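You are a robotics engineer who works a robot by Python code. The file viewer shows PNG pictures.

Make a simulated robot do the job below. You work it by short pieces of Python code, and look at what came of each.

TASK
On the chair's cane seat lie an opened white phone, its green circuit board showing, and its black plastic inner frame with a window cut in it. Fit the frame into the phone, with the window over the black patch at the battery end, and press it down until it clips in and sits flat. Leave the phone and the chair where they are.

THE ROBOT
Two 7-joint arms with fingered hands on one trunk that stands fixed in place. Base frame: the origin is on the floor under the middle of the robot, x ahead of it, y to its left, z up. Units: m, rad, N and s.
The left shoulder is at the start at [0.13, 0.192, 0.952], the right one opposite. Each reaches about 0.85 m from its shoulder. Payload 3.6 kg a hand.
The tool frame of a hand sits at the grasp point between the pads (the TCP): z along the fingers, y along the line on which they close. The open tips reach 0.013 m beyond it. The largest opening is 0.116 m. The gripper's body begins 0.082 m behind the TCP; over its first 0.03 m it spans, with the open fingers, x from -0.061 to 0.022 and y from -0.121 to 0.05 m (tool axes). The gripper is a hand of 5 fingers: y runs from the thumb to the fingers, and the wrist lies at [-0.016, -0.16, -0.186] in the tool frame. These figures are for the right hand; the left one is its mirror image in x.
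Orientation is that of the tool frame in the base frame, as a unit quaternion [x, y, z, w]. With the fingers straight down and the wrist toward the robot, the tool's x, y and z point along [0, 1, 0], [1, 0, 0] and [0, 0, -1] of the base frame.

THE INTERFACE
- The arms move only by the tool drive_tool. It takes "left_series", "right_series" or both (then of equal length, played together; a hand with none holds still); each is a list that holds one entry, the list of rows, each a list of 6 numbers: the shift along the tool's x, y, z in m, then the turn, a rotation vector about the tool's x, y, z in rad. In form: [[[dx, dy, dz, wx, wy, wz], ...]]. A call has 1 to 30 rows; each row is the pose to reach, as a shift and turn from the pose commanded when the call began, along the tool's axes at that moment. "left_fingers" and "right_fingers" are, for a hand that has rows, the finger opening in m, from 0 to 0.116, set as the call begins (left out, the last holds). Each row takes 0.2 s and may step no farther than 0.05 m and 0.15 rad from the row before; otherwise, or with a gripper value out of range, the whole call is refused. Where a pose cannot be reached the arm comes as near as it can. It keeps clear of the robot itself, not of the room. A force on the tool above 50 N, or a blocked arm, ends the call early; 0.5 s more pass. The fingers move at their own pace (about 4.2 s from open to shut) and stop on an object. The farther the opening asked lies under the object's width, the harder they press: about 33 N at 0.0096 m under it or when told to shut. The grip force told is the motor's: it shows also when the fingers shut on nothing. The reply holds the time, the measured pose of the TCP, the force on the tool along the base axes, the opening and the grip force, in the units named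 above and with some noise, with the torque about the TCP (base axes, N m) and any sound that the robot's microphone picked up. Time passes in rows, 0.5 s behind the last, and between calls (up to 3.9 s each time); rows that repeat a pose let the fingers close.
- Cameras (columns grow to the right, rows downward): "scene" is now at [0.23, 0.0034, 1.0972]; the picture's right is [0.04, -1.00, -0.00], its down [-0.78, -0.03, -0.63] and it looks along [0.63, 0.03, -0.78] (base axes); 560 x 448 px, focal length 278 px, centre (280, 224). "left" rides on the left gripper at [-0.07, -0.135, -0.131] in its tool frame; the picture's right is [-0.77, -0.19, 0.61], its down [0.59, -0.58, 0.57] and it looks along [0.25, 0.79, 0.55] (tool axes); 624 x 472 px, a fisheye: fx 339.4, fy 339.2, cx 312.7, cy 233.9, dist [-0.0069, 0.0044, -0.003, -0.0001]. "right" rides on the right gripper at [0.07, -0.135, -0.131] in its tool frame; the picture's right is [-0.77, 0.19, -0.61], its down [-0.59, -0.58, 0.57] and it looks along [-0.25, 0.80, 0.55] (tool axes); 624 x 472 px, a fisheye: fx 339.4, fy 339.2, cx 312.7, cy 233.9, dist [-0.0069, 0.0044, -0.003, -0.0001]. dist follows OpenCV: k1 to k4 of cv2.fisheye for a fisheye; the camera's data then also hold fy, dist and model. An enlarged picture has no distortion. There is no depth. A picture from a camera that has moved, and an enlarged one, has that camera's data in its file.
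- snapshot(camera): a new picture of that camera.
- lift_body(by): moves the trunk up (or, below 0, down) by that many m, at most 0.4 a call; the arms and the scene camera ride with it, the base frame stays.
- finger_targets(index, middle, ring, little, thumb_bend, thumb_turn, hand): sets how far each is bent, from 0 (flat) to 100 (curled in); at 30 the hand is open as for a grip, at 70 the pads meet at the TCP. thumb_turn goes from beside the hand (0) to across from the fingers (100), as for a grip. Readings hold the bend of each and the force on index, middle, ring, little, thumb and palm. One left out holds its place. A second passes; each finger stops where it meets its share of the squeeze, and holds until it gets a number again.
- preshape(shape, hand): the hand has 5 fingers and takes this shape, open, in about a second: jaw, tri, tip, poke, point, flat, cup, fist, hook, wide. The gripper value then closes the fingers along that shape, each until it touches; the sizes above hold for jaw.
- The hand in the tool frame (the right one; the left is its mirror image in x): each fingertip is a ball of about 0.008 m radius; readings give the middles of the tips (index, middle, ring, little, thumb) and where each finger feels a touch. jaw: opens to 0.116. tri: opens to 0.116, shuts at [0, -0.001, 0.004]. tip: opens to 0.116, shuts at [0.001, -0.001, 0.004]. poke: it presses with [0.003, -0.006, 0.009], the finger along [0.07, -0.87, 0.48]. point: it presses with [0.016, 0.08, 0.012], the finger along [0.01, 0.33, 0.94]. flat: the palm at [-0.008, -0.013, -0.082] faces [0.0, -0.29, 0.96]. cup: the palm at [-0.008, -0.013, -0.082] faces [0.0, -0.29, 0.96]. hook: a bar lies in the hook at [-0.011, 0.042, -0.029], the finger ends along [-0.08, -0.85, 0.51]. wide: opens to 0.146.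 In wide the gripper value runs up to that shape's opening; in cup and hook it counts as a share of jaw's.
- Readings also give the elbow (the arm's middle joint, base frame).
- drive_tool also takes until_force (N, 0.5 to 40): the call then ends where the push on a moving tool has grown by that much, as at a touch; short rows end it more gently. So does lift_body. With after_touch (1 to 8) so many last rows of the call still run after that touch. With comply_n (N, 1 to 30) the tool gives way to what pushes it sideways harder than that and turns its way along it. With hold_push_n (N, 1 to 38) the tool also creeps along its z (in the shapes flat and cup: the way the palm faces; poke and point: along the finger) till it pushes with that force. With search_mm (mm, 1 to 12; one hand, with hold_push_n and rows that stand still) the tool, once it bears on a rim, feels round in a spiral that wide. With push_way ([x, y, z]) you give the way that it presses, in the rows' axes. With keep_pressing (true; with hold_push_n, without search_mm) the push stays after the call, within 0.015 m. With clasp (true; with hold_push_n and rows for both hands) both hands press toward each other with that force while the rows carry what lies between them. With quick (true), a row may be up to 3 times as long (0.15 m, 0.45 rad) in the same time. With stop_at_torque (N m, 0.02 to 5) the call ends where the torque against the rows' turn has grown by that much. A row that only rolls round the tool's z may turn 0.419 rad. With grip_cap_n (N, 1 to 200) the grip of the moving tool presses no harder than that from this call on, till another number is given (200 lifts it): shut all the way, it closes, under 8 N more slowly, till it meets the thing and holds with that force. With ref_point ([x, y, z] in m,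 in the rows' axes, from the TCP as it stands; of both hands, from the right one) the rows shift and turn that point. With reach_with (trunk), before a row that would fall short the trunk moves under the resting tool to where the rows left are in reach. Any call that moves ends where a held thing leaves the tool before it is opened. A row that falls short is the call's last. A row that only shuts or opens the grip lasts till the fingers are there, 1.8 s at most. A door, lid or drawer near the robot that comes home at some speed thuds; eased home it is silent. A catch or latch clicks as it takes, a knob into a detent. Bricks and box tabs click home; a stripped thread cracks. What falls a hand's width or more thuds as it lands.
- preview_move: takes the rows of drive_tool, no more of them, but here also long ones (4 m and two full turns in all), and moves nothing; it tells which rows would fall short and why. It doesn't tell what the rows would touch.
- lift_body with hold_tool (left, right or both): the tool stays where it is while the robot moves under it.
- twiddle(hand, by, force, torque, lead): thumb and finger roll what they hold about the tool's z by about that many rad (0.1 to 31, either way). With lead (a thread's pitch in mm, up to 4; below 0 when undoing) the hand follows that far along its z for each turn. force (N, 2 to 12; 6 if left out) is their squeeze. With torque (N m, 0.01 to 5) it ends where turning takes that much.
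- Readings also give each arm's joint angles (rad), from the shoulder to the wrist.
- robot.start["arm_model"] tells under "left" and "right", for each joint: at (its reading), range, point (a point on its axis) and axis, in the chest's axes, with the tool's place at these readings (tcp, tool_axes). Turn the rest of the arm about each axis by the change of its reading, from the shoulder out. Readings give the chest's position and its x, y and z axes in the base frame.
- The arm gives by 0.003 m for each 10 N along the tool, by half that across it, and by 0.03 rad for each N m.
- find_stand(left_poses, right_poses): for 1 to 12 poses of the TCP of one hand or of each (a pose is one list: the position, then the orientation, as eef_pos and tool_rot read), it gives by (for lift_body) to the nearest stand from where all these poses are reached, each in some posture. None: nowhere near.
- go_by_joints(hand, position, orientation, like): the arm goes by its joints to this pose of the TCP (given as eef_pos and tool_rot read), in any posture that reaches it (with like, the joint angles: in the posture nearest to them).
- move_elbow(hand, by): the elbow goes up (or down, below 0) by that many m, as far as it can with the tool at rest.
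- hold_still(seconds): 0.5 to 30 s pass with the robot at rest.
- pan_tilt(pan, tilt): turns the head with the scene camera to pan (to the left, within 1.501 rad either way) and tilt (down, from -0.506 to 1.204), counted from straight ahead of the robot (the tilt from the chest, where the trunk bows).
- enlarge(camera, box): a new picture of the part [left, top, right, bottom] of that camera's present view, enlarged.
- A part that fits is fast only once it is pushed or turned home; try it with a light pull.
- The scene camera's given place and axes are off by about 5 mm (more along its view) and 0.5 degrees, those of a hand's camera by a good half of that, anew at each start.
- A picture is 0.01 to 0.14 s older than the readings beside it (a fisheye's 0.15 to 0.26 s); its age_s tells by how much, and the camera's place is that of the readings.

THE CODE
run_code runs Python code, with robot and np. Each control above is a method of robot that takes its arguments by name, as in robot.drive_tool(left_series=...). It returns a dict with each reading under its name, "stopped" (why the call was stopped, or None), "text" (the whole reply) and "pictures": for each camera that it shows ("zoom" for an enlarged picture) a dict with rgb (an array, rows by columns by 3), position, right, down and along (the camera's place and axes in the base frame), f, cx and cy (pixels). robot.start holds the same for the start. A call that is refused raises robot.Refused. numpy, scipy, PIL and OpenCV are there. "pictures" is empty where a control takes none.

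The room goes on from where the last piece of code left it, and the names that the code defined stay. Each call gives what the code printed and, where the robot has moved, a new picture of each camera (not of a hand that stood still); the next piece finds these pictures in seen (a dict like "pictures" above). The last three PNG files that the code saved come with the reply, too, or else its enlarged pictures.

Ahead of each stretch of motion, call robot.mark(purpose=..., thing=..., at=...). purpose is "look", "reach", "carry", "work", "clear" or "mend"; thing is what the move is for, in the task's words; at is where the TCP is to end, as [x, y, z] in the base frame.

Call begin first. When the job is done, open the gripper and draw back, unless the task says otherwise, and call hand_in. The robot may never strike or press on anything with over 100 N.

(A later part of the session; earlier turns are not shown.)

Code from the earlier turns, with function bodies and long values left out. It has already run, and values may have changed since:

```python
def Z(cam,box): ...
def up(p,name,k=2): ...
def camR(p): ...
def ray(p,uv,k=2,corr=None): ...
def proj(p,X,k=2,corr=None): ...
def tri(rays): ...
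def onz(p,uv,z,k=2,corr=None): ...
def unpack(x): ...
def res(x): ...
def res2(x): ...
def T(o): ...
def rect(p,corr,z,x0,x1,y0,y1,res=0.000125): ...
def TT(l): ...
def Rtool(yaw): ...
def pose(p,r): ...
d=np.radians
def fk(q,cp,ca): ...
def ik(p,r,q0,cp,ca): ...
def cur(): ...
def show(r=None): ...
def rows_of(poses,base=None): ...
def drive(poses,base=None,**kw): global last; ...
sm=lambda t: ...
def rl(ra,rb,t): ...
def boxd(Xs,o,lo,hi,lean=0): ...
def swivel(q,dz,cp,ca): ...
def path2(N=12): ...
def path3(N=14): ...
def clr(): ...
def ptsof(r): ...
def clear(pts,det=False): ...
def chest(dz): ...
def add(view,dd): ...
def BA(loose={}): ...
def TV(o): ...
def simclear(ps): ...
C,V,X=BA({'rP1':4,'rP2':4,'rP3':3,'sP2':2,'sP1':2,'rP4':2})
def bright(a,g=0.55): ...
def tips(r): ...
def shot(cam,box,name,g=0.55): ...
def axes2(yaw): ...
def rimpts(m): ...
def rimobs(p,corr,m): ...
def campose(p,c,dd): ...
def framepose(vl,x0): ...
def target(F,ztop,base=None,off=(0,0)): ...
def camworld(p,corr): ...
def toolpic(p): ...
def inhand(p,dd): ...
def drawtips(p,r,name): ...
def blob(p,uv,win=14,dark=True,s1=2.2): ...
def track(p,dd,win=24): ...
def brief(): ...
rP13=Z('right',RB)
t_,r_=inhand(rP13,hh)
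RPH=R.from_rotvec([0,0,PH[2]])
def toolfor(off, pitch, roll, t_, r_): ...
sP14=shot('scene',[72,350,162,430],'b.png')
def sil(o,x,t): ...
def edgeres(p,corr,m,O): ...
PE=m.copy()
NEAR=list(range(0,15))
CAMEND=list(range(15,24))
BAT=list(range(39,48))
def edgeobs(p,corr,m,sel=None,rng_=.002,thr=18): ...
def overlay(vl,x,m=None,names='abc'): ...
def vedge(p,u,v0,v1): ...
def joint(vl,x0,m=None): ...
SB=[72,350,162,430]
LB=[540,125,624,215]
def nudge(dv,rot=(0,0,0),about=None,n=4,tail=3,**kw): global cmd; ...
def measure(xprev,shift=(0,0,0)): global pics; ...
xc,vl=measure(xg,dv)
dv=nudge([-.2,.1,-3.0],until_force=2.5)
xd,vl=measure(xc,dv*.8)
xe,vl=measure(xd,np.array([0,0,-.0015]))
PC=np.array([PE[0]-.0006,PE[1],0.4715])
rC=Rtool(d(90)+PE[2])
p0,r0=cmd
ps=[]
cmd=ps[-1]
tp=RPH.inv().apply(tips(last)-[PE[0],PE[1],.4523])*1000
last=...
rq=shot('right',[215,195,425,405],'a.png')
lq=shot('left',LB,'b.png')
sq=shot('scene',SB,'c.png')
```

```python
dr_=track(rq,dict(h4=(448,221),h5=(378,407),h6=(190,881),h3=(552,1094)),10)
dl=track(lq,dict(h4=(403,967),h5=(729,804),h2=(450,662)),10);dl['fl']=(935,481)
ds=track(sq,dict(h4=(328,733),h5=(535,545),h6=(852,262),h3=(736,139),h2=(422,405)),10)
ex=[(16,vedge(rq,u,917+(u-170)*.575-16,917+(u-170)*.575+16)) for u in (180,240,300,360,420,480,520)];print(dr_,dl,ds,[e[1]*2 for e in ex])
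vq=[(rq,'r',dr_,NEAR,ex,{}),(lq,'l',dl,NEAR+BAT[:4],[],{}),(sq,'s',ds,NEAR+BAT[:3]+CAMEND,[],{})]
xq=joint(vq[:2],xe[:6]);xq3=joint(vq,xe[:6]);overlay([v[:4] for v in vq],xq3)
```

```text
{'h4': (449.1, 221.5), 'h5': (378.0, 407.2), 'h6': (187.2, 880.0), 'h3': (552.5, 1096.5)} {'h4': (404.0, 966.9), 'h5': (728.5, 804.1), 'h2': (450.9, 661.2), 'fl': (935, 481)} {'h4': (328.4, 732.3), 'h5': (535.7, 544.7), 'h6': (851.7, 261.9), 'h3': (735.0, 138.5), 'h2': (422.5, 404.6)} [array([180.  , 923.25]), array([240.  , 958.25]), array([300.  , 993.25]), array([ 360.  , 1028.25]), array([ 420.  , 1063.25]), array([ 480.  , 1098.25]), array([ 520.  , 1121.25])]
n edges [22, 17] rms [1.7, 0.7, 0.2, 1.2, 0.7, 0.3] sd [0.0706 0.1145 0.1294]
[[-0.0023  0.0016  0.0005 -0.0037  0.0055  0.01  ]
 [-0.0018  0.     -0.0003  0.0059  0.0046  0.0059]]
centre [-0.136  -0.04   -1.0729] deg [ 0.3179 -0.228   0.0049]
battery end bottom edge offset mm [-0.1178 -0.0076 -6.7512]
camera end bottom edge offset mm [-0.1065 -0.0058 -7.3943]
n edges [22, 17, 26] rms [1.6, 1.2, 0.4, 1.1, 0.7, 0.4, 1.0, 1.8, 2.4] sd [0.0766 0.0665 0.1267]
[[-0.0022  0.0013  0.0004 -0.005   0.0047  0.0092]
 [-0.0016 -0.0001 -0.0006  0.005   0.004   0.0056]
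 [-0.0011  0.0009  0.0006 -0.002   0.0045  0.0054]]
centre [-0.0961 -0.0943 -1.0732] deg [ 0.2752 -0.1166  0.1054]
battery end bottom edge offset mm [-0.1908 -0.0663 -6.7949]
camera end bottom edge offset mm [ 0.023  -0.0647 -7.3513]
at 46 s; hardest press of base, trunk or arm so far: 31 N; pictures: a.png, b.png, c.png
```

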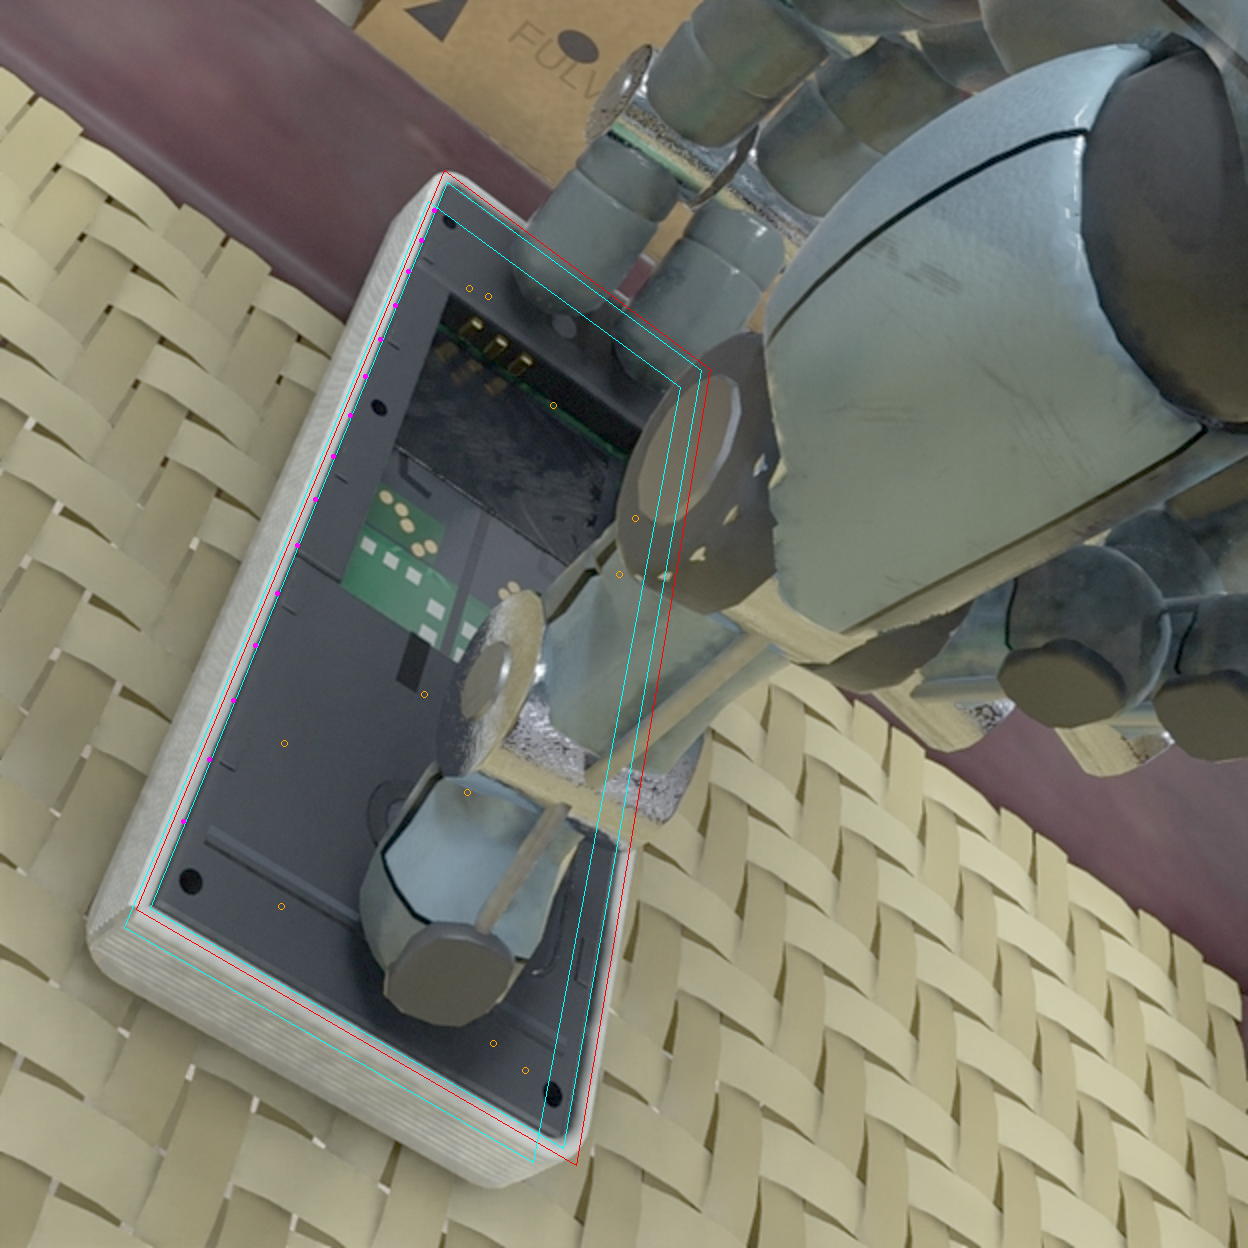

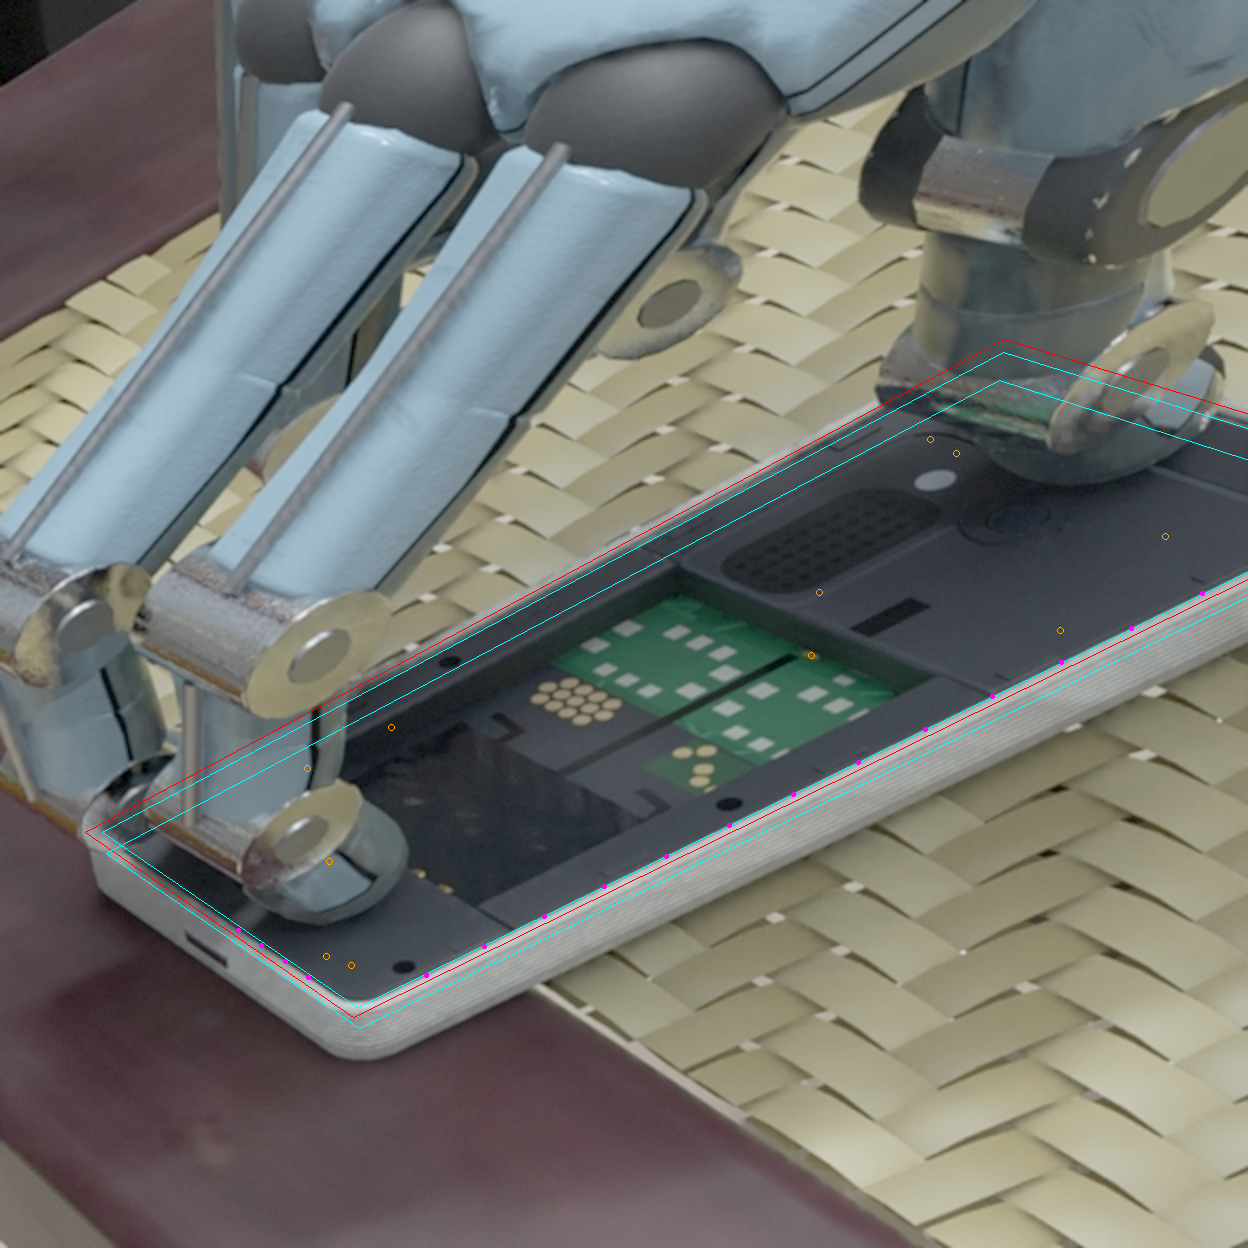

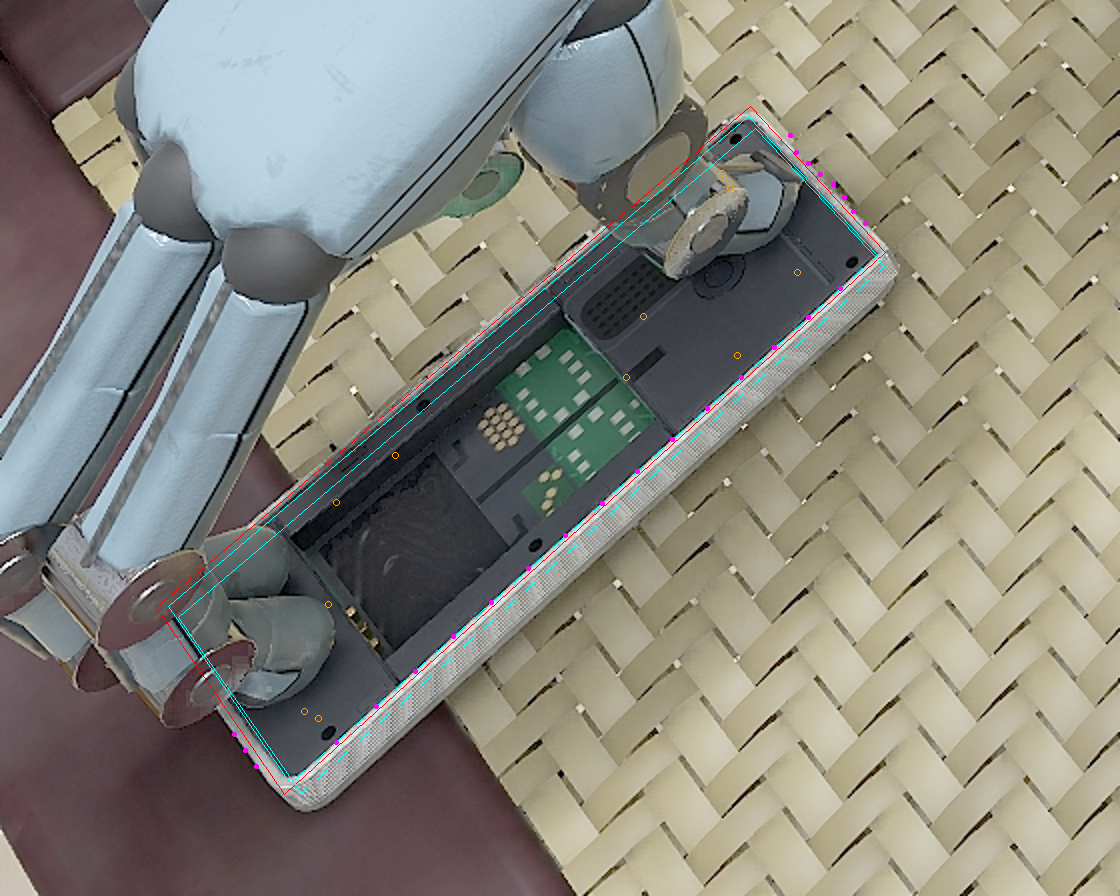

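```python
gd={'g1':((505,474),(631,623),(716,701)),'g2':((516,482),(632,637),(742,700)),'g3':((500,495),(602,633),(737,720)),'g4':((487,502),(583,630),(732,733)),'g5':((485,515),(565,637),(748,745)),
'w1':((541,484),(660,654),(772,681)),'w2':((540,503),(638,666),(798,695)),'w3':((539,522),(617,679),(824,709)),'w4':((559,464),(700,652),(765,655)),'w5':((561,436),(732,632),(726,634))}
for n,(a,b_,c) in gd.items():
    X[n],e=TV({'sP':a,'rP':b_,'lP':c});print(n,X[n],e.round(2),[proj(v[0],X[n],2,C[v[1]]+xq3[6+6*i:12+6*i]).round(0) for i,v in enumerate(vq)])
dr_.update(h6=(190,881),h3=(552,1094))
ppr=dict(g1=(432,547),g2=(419,549),g3=(407,526),g4=(402,511),g5=(386,497),w1=(414,576),w2=(391,560),w3=(368,545),w4=(436,608))
ppl=dict(g1=(682,752),g2=(707,751),g3=(704,769),g4=(699,782),w1=(736,733),w2=(761,745),w4=(729,709),w5=(691,691))
pps=dict(g1=(545,478),g2=(557,474),g3=(551,493),g4=(547,504))
vq=[(rq,'r',dr_,NEAR,ex,ppr),(lq,'l',dl,NEAR+BAT[:4],[],ppl),(sq,'s',ds,NEAR,[],pps)]
xq3=joint(vq,xq3);print('frame top above pads mm',(xq3[2]-np.mean([X[n][2] for n in gd if n[0]=='w']))*1000,'above board parts',(xq3[2]-np.mean([X[n][2] for n in X if n[0]=='b']))*1000)
shot('right',[270,235,335,300],'a.png',.45);shot('left',[575,160,615,200],'b.png',.45)
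# thickness from the lifted frame
q=toolpic(rP13);zz=np.linspace(0,-.008,9);print(proj(q,t_+r_.apply([[.02375,-.05795,z] for z in zz]),2).round(0).T)
```

```text
g1 [ 0.6457 -0.1303  0.4439] [0.07 0.03 0.04] [array([431., 550.]), array([682., 754.]), array([545., 476.])]
g2 [ 0.6441 -0.1318  0.4439] [0.16 0.09 0.07] [array([418., 554.]), array([706., 751.]), array([557., 474.])]
g3 [ 0.6419 -0.1292  0.4439] [0.15 0.07 0.08] [array([407., 529.]), array([703., 770.]), array([552., 492.])]
g4 [ 0.6408 -0.1273  0.4438] [0.16 0.09 0.07] [array([401., 514.]), array([698., 783.]), array([547., 505.])]
g5 [ 0.6383 -0.1267  0.4439] [0.12 0.11 0.06] [array([386., 501.]), array([714., 792.]), array([553., 514.])]
w1 [ 0.6441 -0.1356  0.4439] [0.05 0.02 0.04] [array([414., 580.]), array([734., 734.]), array([575., 455.])]
w2 [ 0.6407 -0.1351  0.444 ] [0.02 0.01 0.01] [array([391., 563.]), array([759., 745.]), array([584., 467.])]
w3 [ 0.6373 -0.1348  0.4439] [0.04 0.01 0.02] [array([369., 549.]), array([784., 757.]), array([593., 478.])]
w4 [ 0.6478 -0.1386  0.4438] [0.03 0.01 0.02] [array([436., 614.]), array([727., 710.]), array([577., 431.])]
w5 [ 0.653  -0.1393  0.4439] [0.2  0.13 0.07] [array([471., 636.]), array([691., 692.]), array([563., 414.])]
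n edges [22, 17, 15] rms [1.8, 0.9, 0.5, 0.8, 1.0, 1.0, 0.4, 0.5, 0.9, 1.2, 0.5, 0.7] sd [0.0477 0.0485 0.0784]
[[-0.0019 -0.0007  0.0002 -0.0149  0.0026  0.0059]
 [-0.0011  0.0005 -0.0007  0.0065  0.0027  0.0049]
 [-0.0001 -0.0001 -0.0014 -0.0015  0.0044  0.0053]]
centre [ 0.0912 -0.1244 -1.2581] deg [-0.0035 -0.2248  0.1054]
battery end bottom edge offset mm [ 0.0081 -0.1249 -7.2618]
camera end bottom edge offset mm [ 0.2213 -0.1247 -7.2543]
frame top above pads mm 7.199135593205841 above board parts 7.161774343349469
[[704. 698. 692. 686. 680. 674. 668. 662. 656.]
 [866. 869. 873. 877. 881. 884. 888. 892. 895.]]
at 46 s; hardest press of base, trunk or arm so far: 31 N; pictures: a.png, b.png
```

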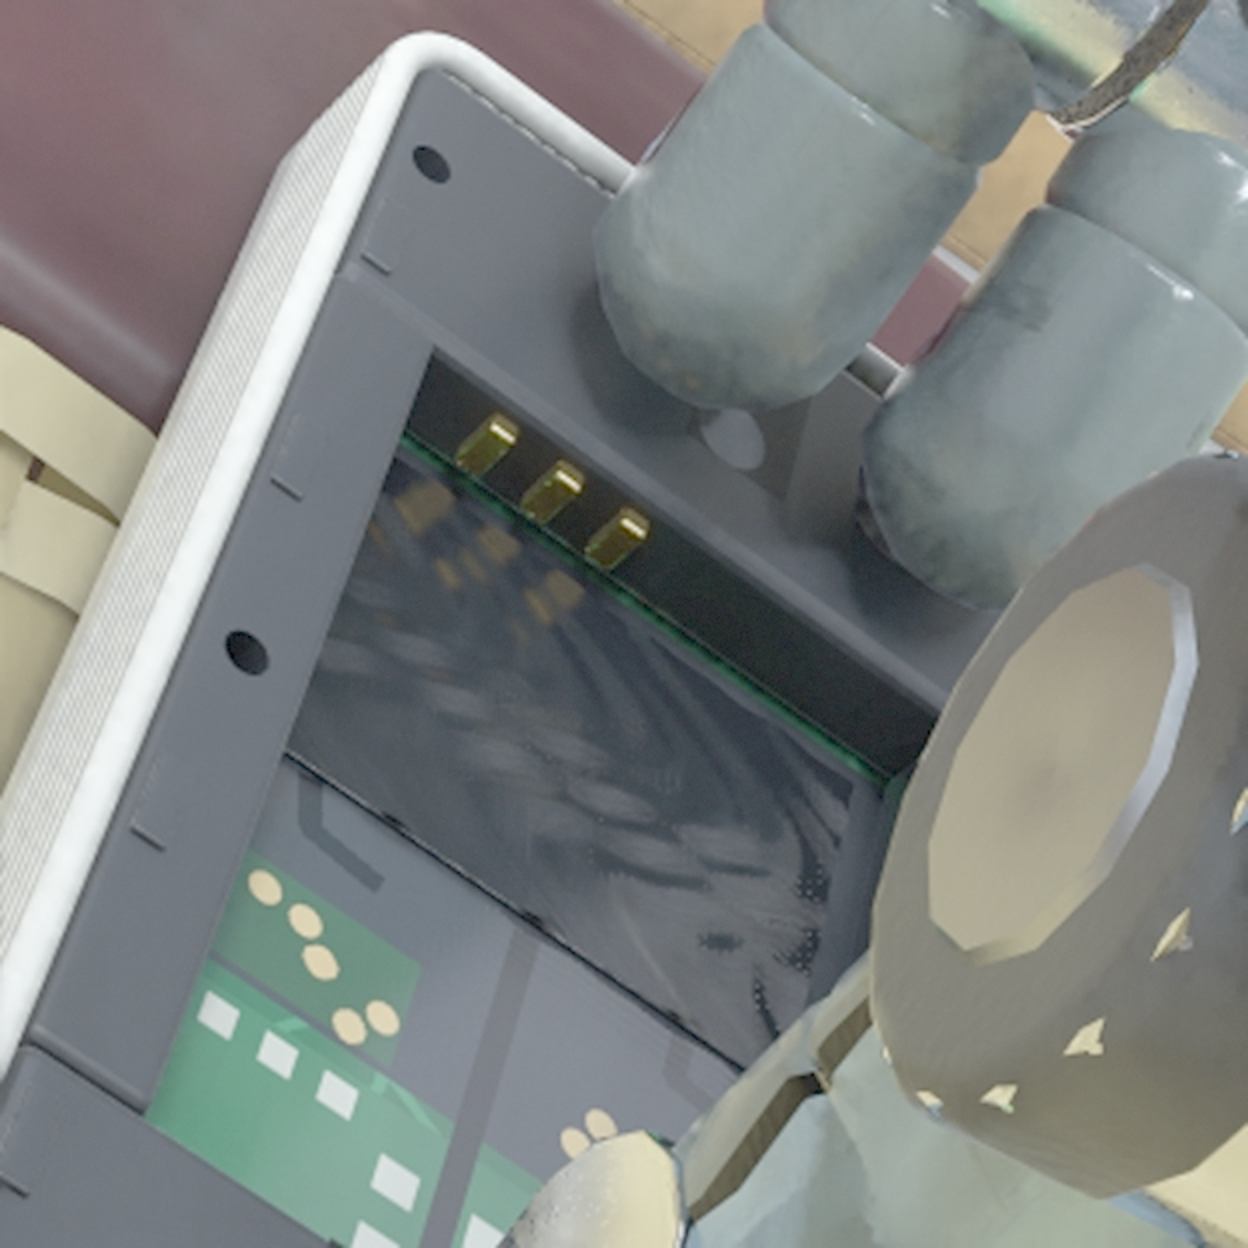

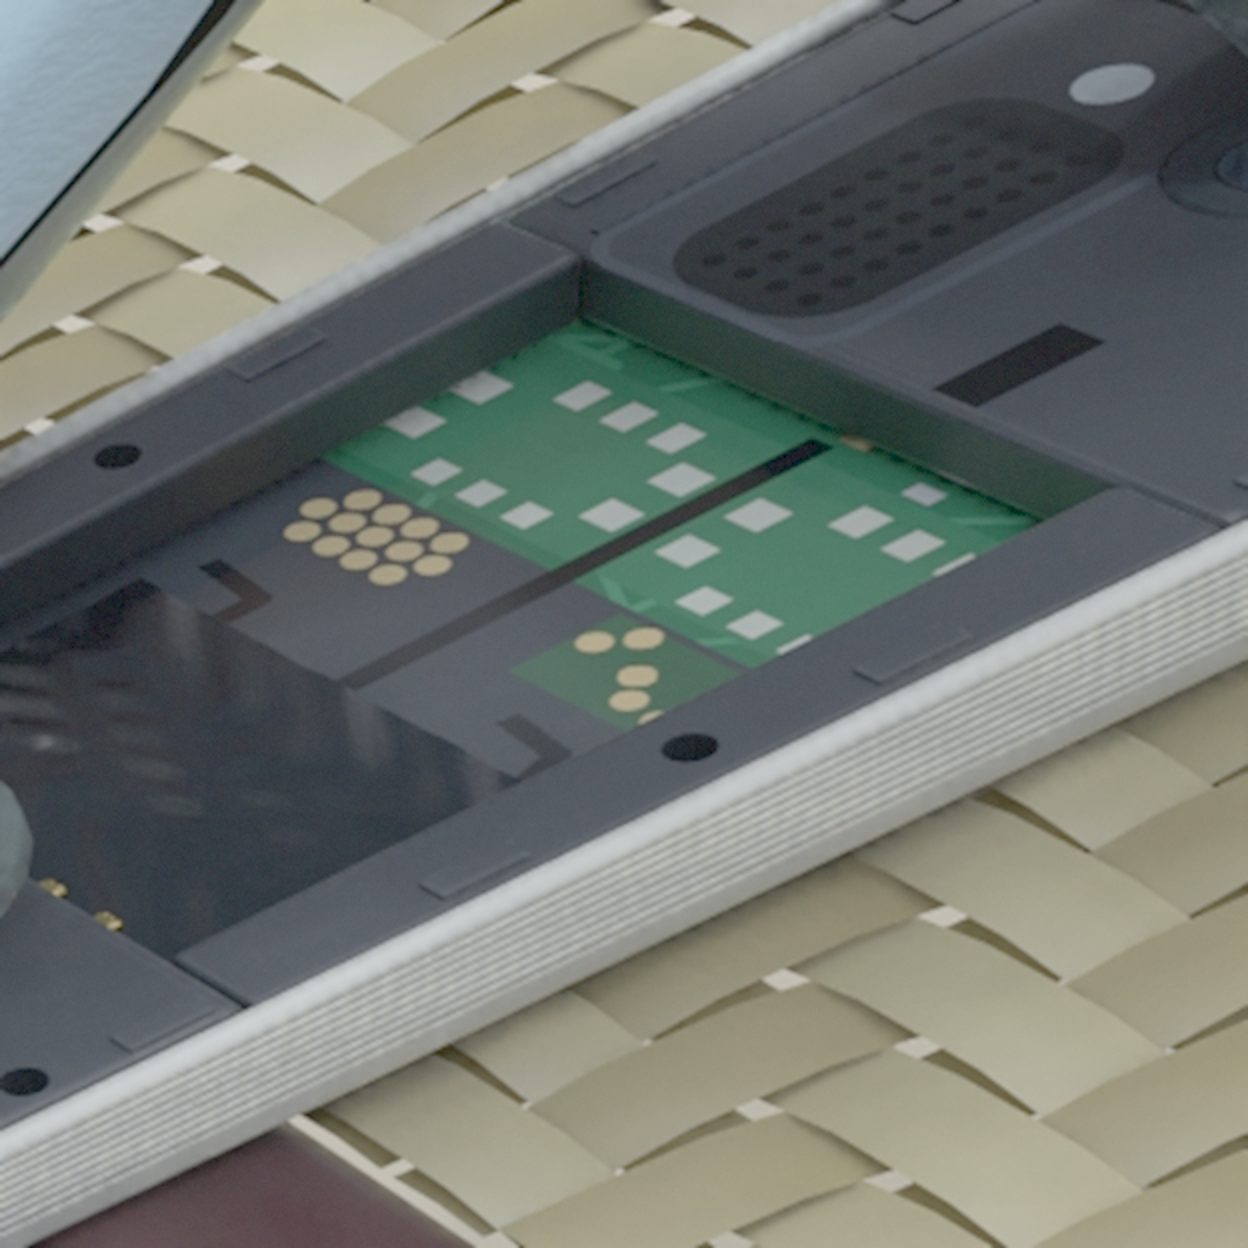

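```python
robot.mark(purpose='work',thing='black plastic inner frame',at=[0.651,-0.134,0.462])
zs_=[.003,.006,.0085,.0105,.012,.013,.013,.013,.013]
last=robot.drive_tool(right_series=[[[0,0,float(z),0,0,0] for z in zs_]],until_force=28);show();print(clr())
lq2=shot('left',LB,'b.png');sq2=shot('scene',SB,'c.png')
print(dl,track(lq2,{k:dl[k] for k in ('h4','h5','h2')},14));print(ds,track(sq2,ds,14))
```

```text
time_s: 48.3
right_eef_pos: [0.6522, -0.1329, 0.4624]
right_tool_rot: [0.063, 0.998, 0.013, 0.002]
right_force: [-4.7, -1.9, 25.7]
right_mean force: [-3.86, -1.98, 24.78]
right_wrist_torque: [0.57, 0.08, 0.1]
right_width: 0.0769
right_gripper_force: 0.0
right_shape: tri
right_bend: [43.0, 44.0, 95.0, 96.0, 43.0, 99.0]
right_finger forces: [12.2, 7.2, 0.0, 0.1, 5.9, 0.0]
right_fingertips: [[0.0099, 0.0471, 0.0039], [-0.0103, 0.045, 0.0038], [-0.0264, -0.0271, -0.0505], [-0.0366, -0.0293, -0.0598], [-0.0009, -0.0477, 0.0052]]
right_touch: [[0.0135, 0.0481, 0.0129], [-0.0103, 0.045, 0.0126], -, -, [0.0012, -0.0486, 0.0116]]
right_joint angles: [1.065, 0.588, -0.419, 0.709, 1.684, -1.244, -1.651]
right_elbow: [0.3746, -0.3042, 0.7427]
right joints allow a turn about the tool's z of: [2.967, 0.0]
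trunk travel left (down, up): [-0.129, 0.633]
chest position: [0.1133, -0.0005, 0.9362]
hardest press of base, trunk or arm so far: 31 N
stops so far: 2
[0.194 0.093]
{'h4': (404.0, 966.9), 'h5': (728.5, 804.1), 'h2': (450.9, 661.2), 'fl': (935, 481)} {'h4': (391.6, 969.6), 'h5': (717.4, 807.5), 'h2': (437.6, 665.7)}
{'h4': (328.4, 732.3), 'h5': (535.7, 544.7), 'h6': (851.7, 261.9), 'h3': (735.0, 138.5), 'h2': (422.5, 404.6)} {'h4': (322.3, 736.6), 'h5': (529.4, 549.4), 'h6': (845.5, 266.4), 'h3': (729.3, 142.9), 'h2': (417.1, 409.4)}
at 48 s; hardest press of base, trunk or arm so far: 31 N; pictures: scene, b.png, c.png
```

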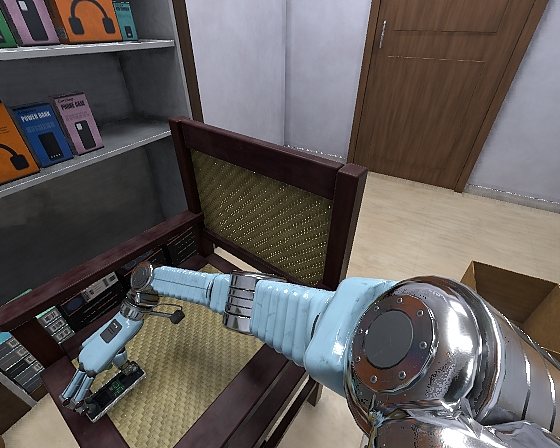

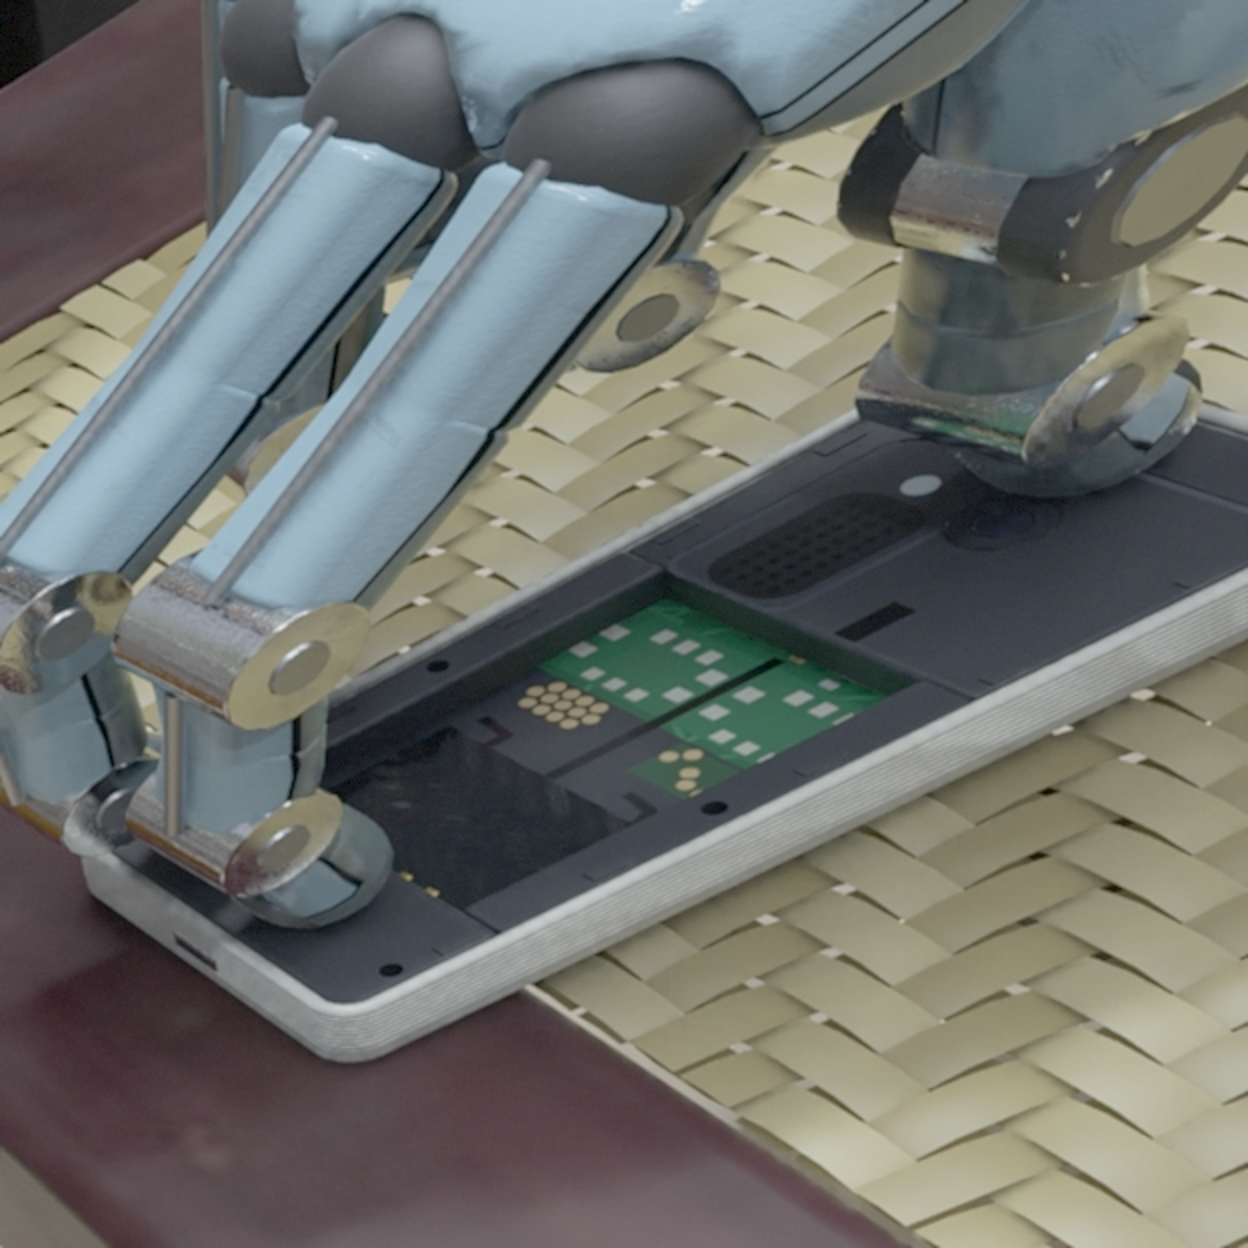

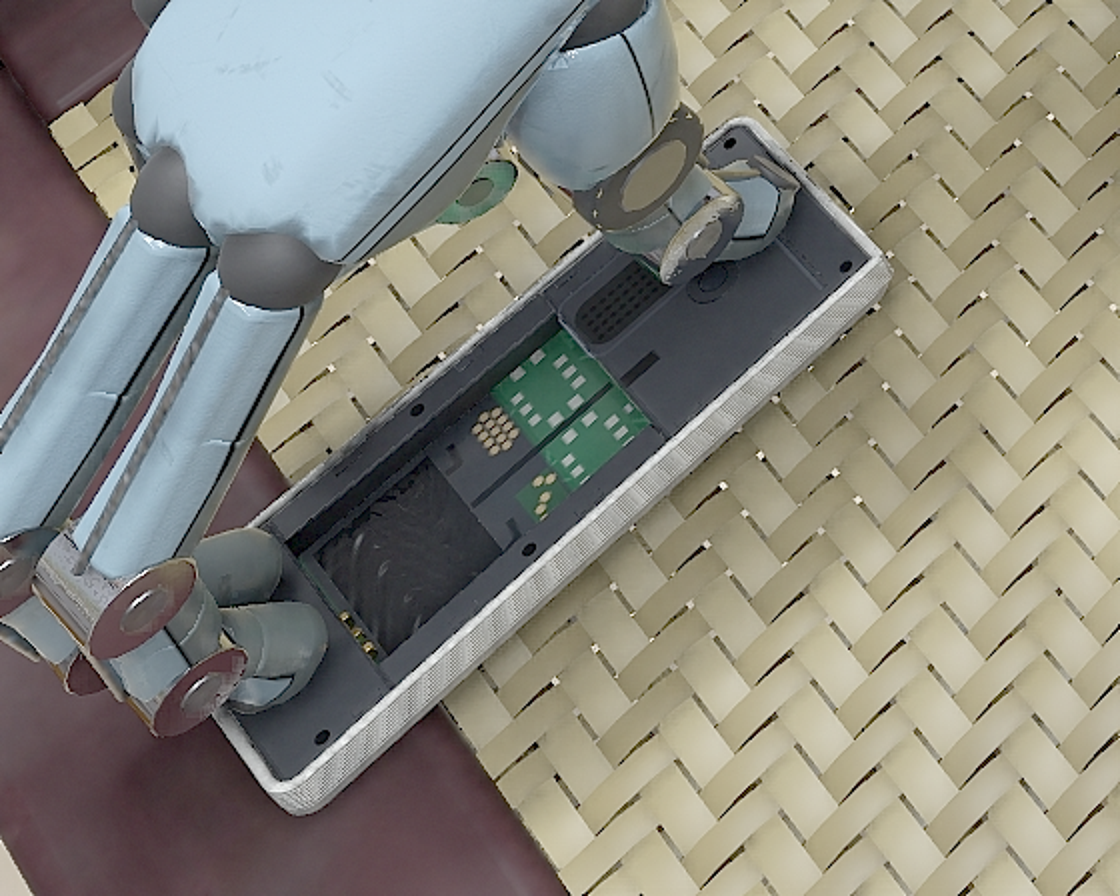

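```python
p0,r0=cur();E=p0+[0,.02,.13]
ps=[(p0+(E-p0)*np.array([1,sm((t-.3)/.7),sm(t)]),r0) for t in np.linspace(0,1,12)[1:]]
L=simclear(ps);print(L.min(0))
robot.mark(purpose='clear',thing='black plastic inner frame',at=list(map(float,E-[0,0,.012])))
if L[:,0].min()>.1 and L[:,1].min()>.08:
    drive(ps[:3],base=(p0,r0));brief()
    drive(ps[3:]+[ps[-1]],base=ps[2],right_fingers=0.116);show();print(clr())
rz=shot('right',[175,315,295,435],'a.png');lz=shot('left',LB,'b.png');sz=shot('scene',SB,'c.png')
```

```text
[0.154  0.0959 0.7441 0.6786 0.    ]
{'time_s': 49.4, 'stopped': None, 'right_eef_pos': [0.6528, -0.1343, 0.4731], 'right_mean force': None, 'right_force': [0.0, -0.9, 0.1], 'right_width': 0.0769, 'right_gripper_force': 0.2, 'right_finger forces': [0.0, 0.1, 0.0, 0.1, 0.0, 0.1], 'right_touch': None}
time_s: 51.4
right_eef_pos: [0.6503, -0.1122, 0.5787]
right_tool_rot: [0.065, 0.998, -0.001, 0.001]
right_force: [0.1, 0.0, 0.6]
right_wrist_torque: [0.02, 0.0, -0.01]
right_width: 0.1156
right_gripper_force: 0.0
right_shape: tri
right_bend: [30.0, 30.0, 95.0, 96.0, 30.0, 98.0]
right_finger forces: [0.0, 0.0, 0.0, 0.0, 0.1, 0.0]
right_fingertips: [[0.0094, 0.0649, 0.0043], [-0.0095, 0.065, 0.0046], [-0.0264, -0.0271, -0.0505], [-0.0366, -0.0293, -0.0598], [0.0003, -0.067, 0.0031]]
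right_joint angles: [1.045, 0.759, -0.426, 1.216, 1.648, -1.278, -1.192]
right_elbow: [0.3591, -0.3473, 0.7632]
right joints allow a turn about the tool's z of: [3.142, -0.524]
trunk travel left (down, up): [-0.129, 0.633]
chest position: [0.1149, 0.0007, 0.9365]
hardest press of base, trunk or arm so far: 31 N
stops so far: 2
[0.151 0.122]
at 51 s; hardest press of base, trunk or arm so far: 31 N; pictures: scene, right, a.png, b.png, c.png
```

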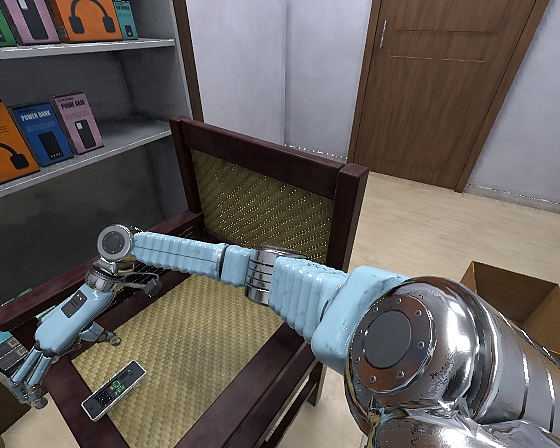

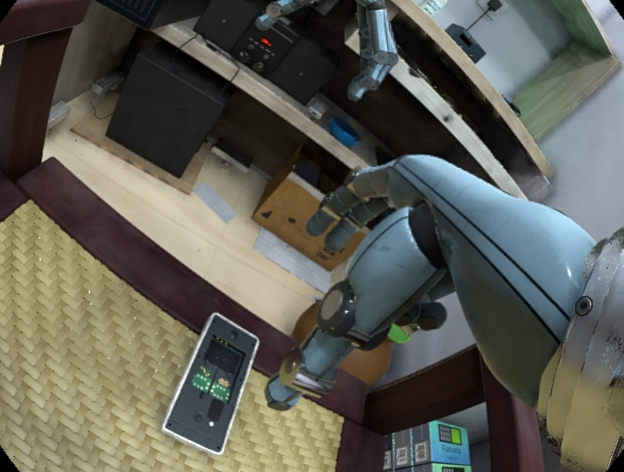

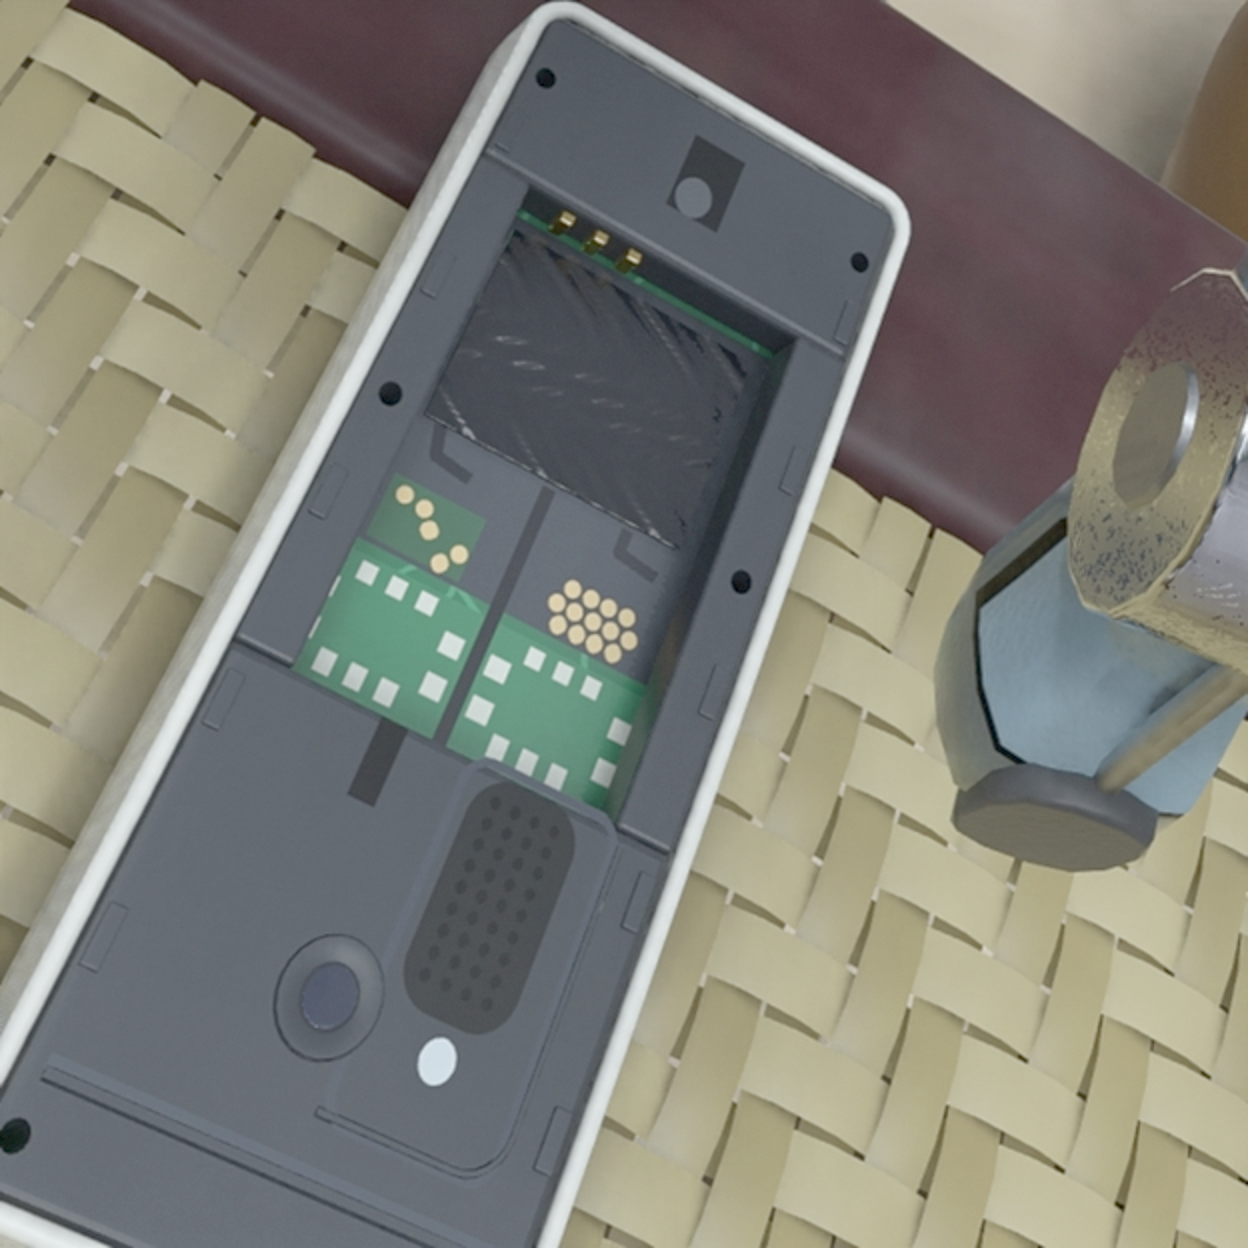

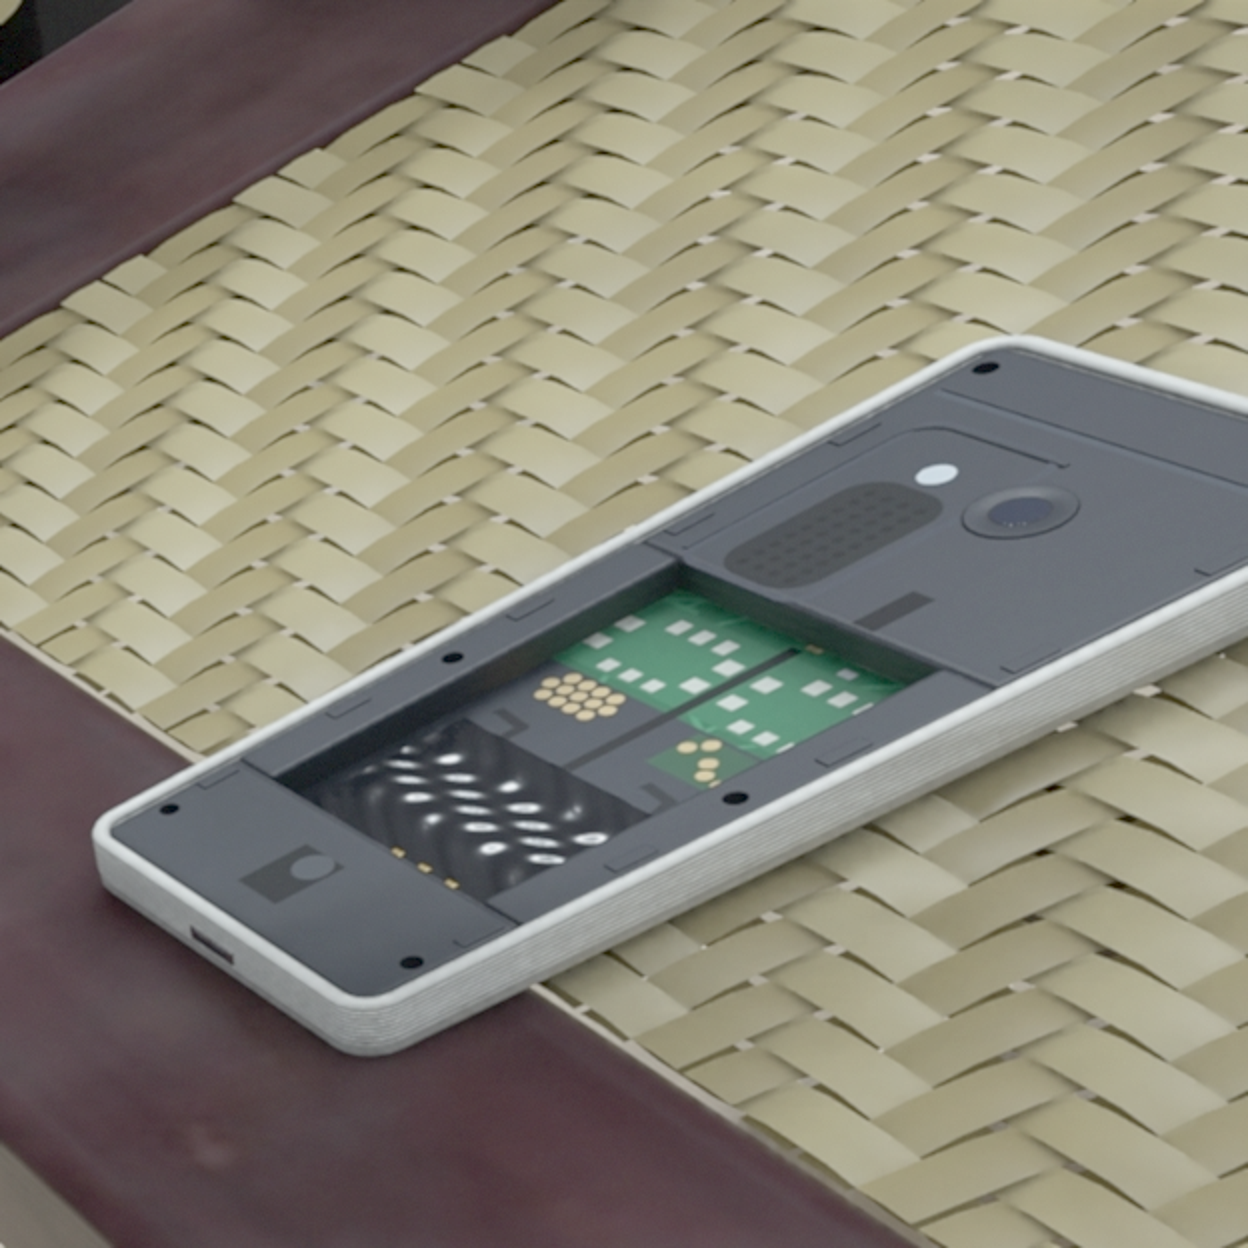

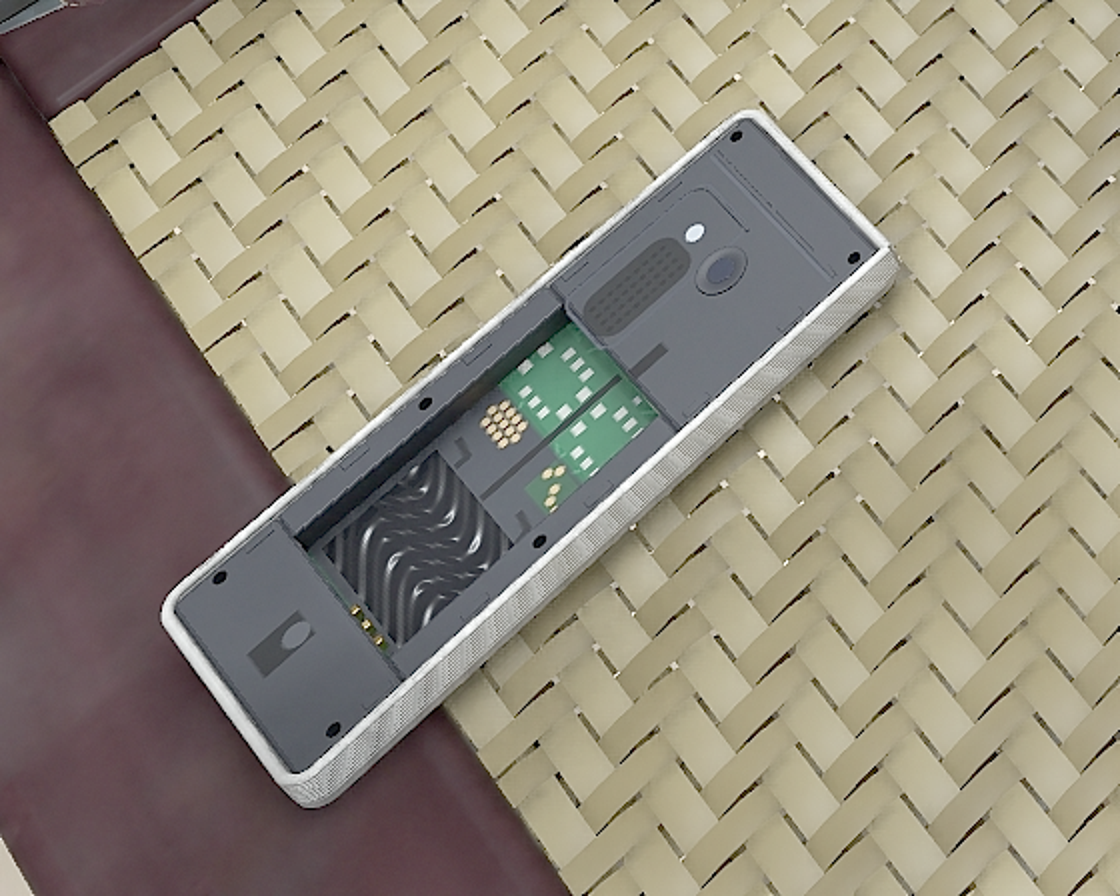

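```python
vz=[(rz,'r',dict(h4=(545,78),h5=(390,393),h1=(859,262),h2=(741,582),h6=(14,1135),fl=(437,1061)),NEAR,[],dict(g1=(459,553),g2=(440,563),g3=(429,530),g4=(424,509),g5=(405,494),w1=(427,602),w2=(397,587),w3=(367,572),w4=(451,644),w5=(497,668))),
(lz,'l',dict(h1=(169,809),h4=(412,962),h5=(735,798),h2=(453,657),h3=(986,368),fl=(937,475)),NEAR+BAT,[],dict(g1=(687,747),g2=(711,746),g3=(708,763),g4=(705,776),w1=(740,727),w2=(766,738),w4=(732,703),w5=(694,685))),
(sz,'s',dict(h1=(219,578),h4=(333,730),h5=(539,541),h2=(425,404),h3=(736,135),h6=(854,258),fl=(694,233)),NEAR+BAT,[],dict(g1=(547,474),g2=(559,471),g3=(554,489),g4=(550,501)))]
xz=joint(vz,xq3[:6]);print('top above board',(xz[2]-.4439)*1000)
print('phone shift mm',(onz(sz,(891,247),.4513,2,C['s'])-onz(sP14,(891,250),.4513,2,C['s']))*1000)
```

```text
n edges [14, 22, 24] rms [2.5, 0.7, 1.2, 0.7, 1.8, 1.1, 0.6, 0.6, 1.6, 1.1, 0.7, 0.4] sd [0.0432 0.0352 0.0813]
[[-0.0032 -0.0023 -0.0002 -0.0139  0.0107  0.007 ]
 [-0.002   0.0001  0.0019  0.0069  0.0034  0.0117]
 [-0.0013  0.0013 -0.0003 -0.0048  0.0072  0.0105]]
centre [ 0.1407 -0.1977 -1.508 ] deg [ 0.4944 -0.1144  0.2874]
battery end bottom edge offset mm [-0.1386 -0.1488 -7.008 ]
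camera end bottom edge offset mm [ 0.4437 -0.143  -8.0075]
top above board 6.9356581366157855
phone shift mm [ 0.5787 -0.4147  0.    ]
at 51 s; hardest press of base, trunk or arm so far: 31 N; pictures: none, as the robot has not moved
```

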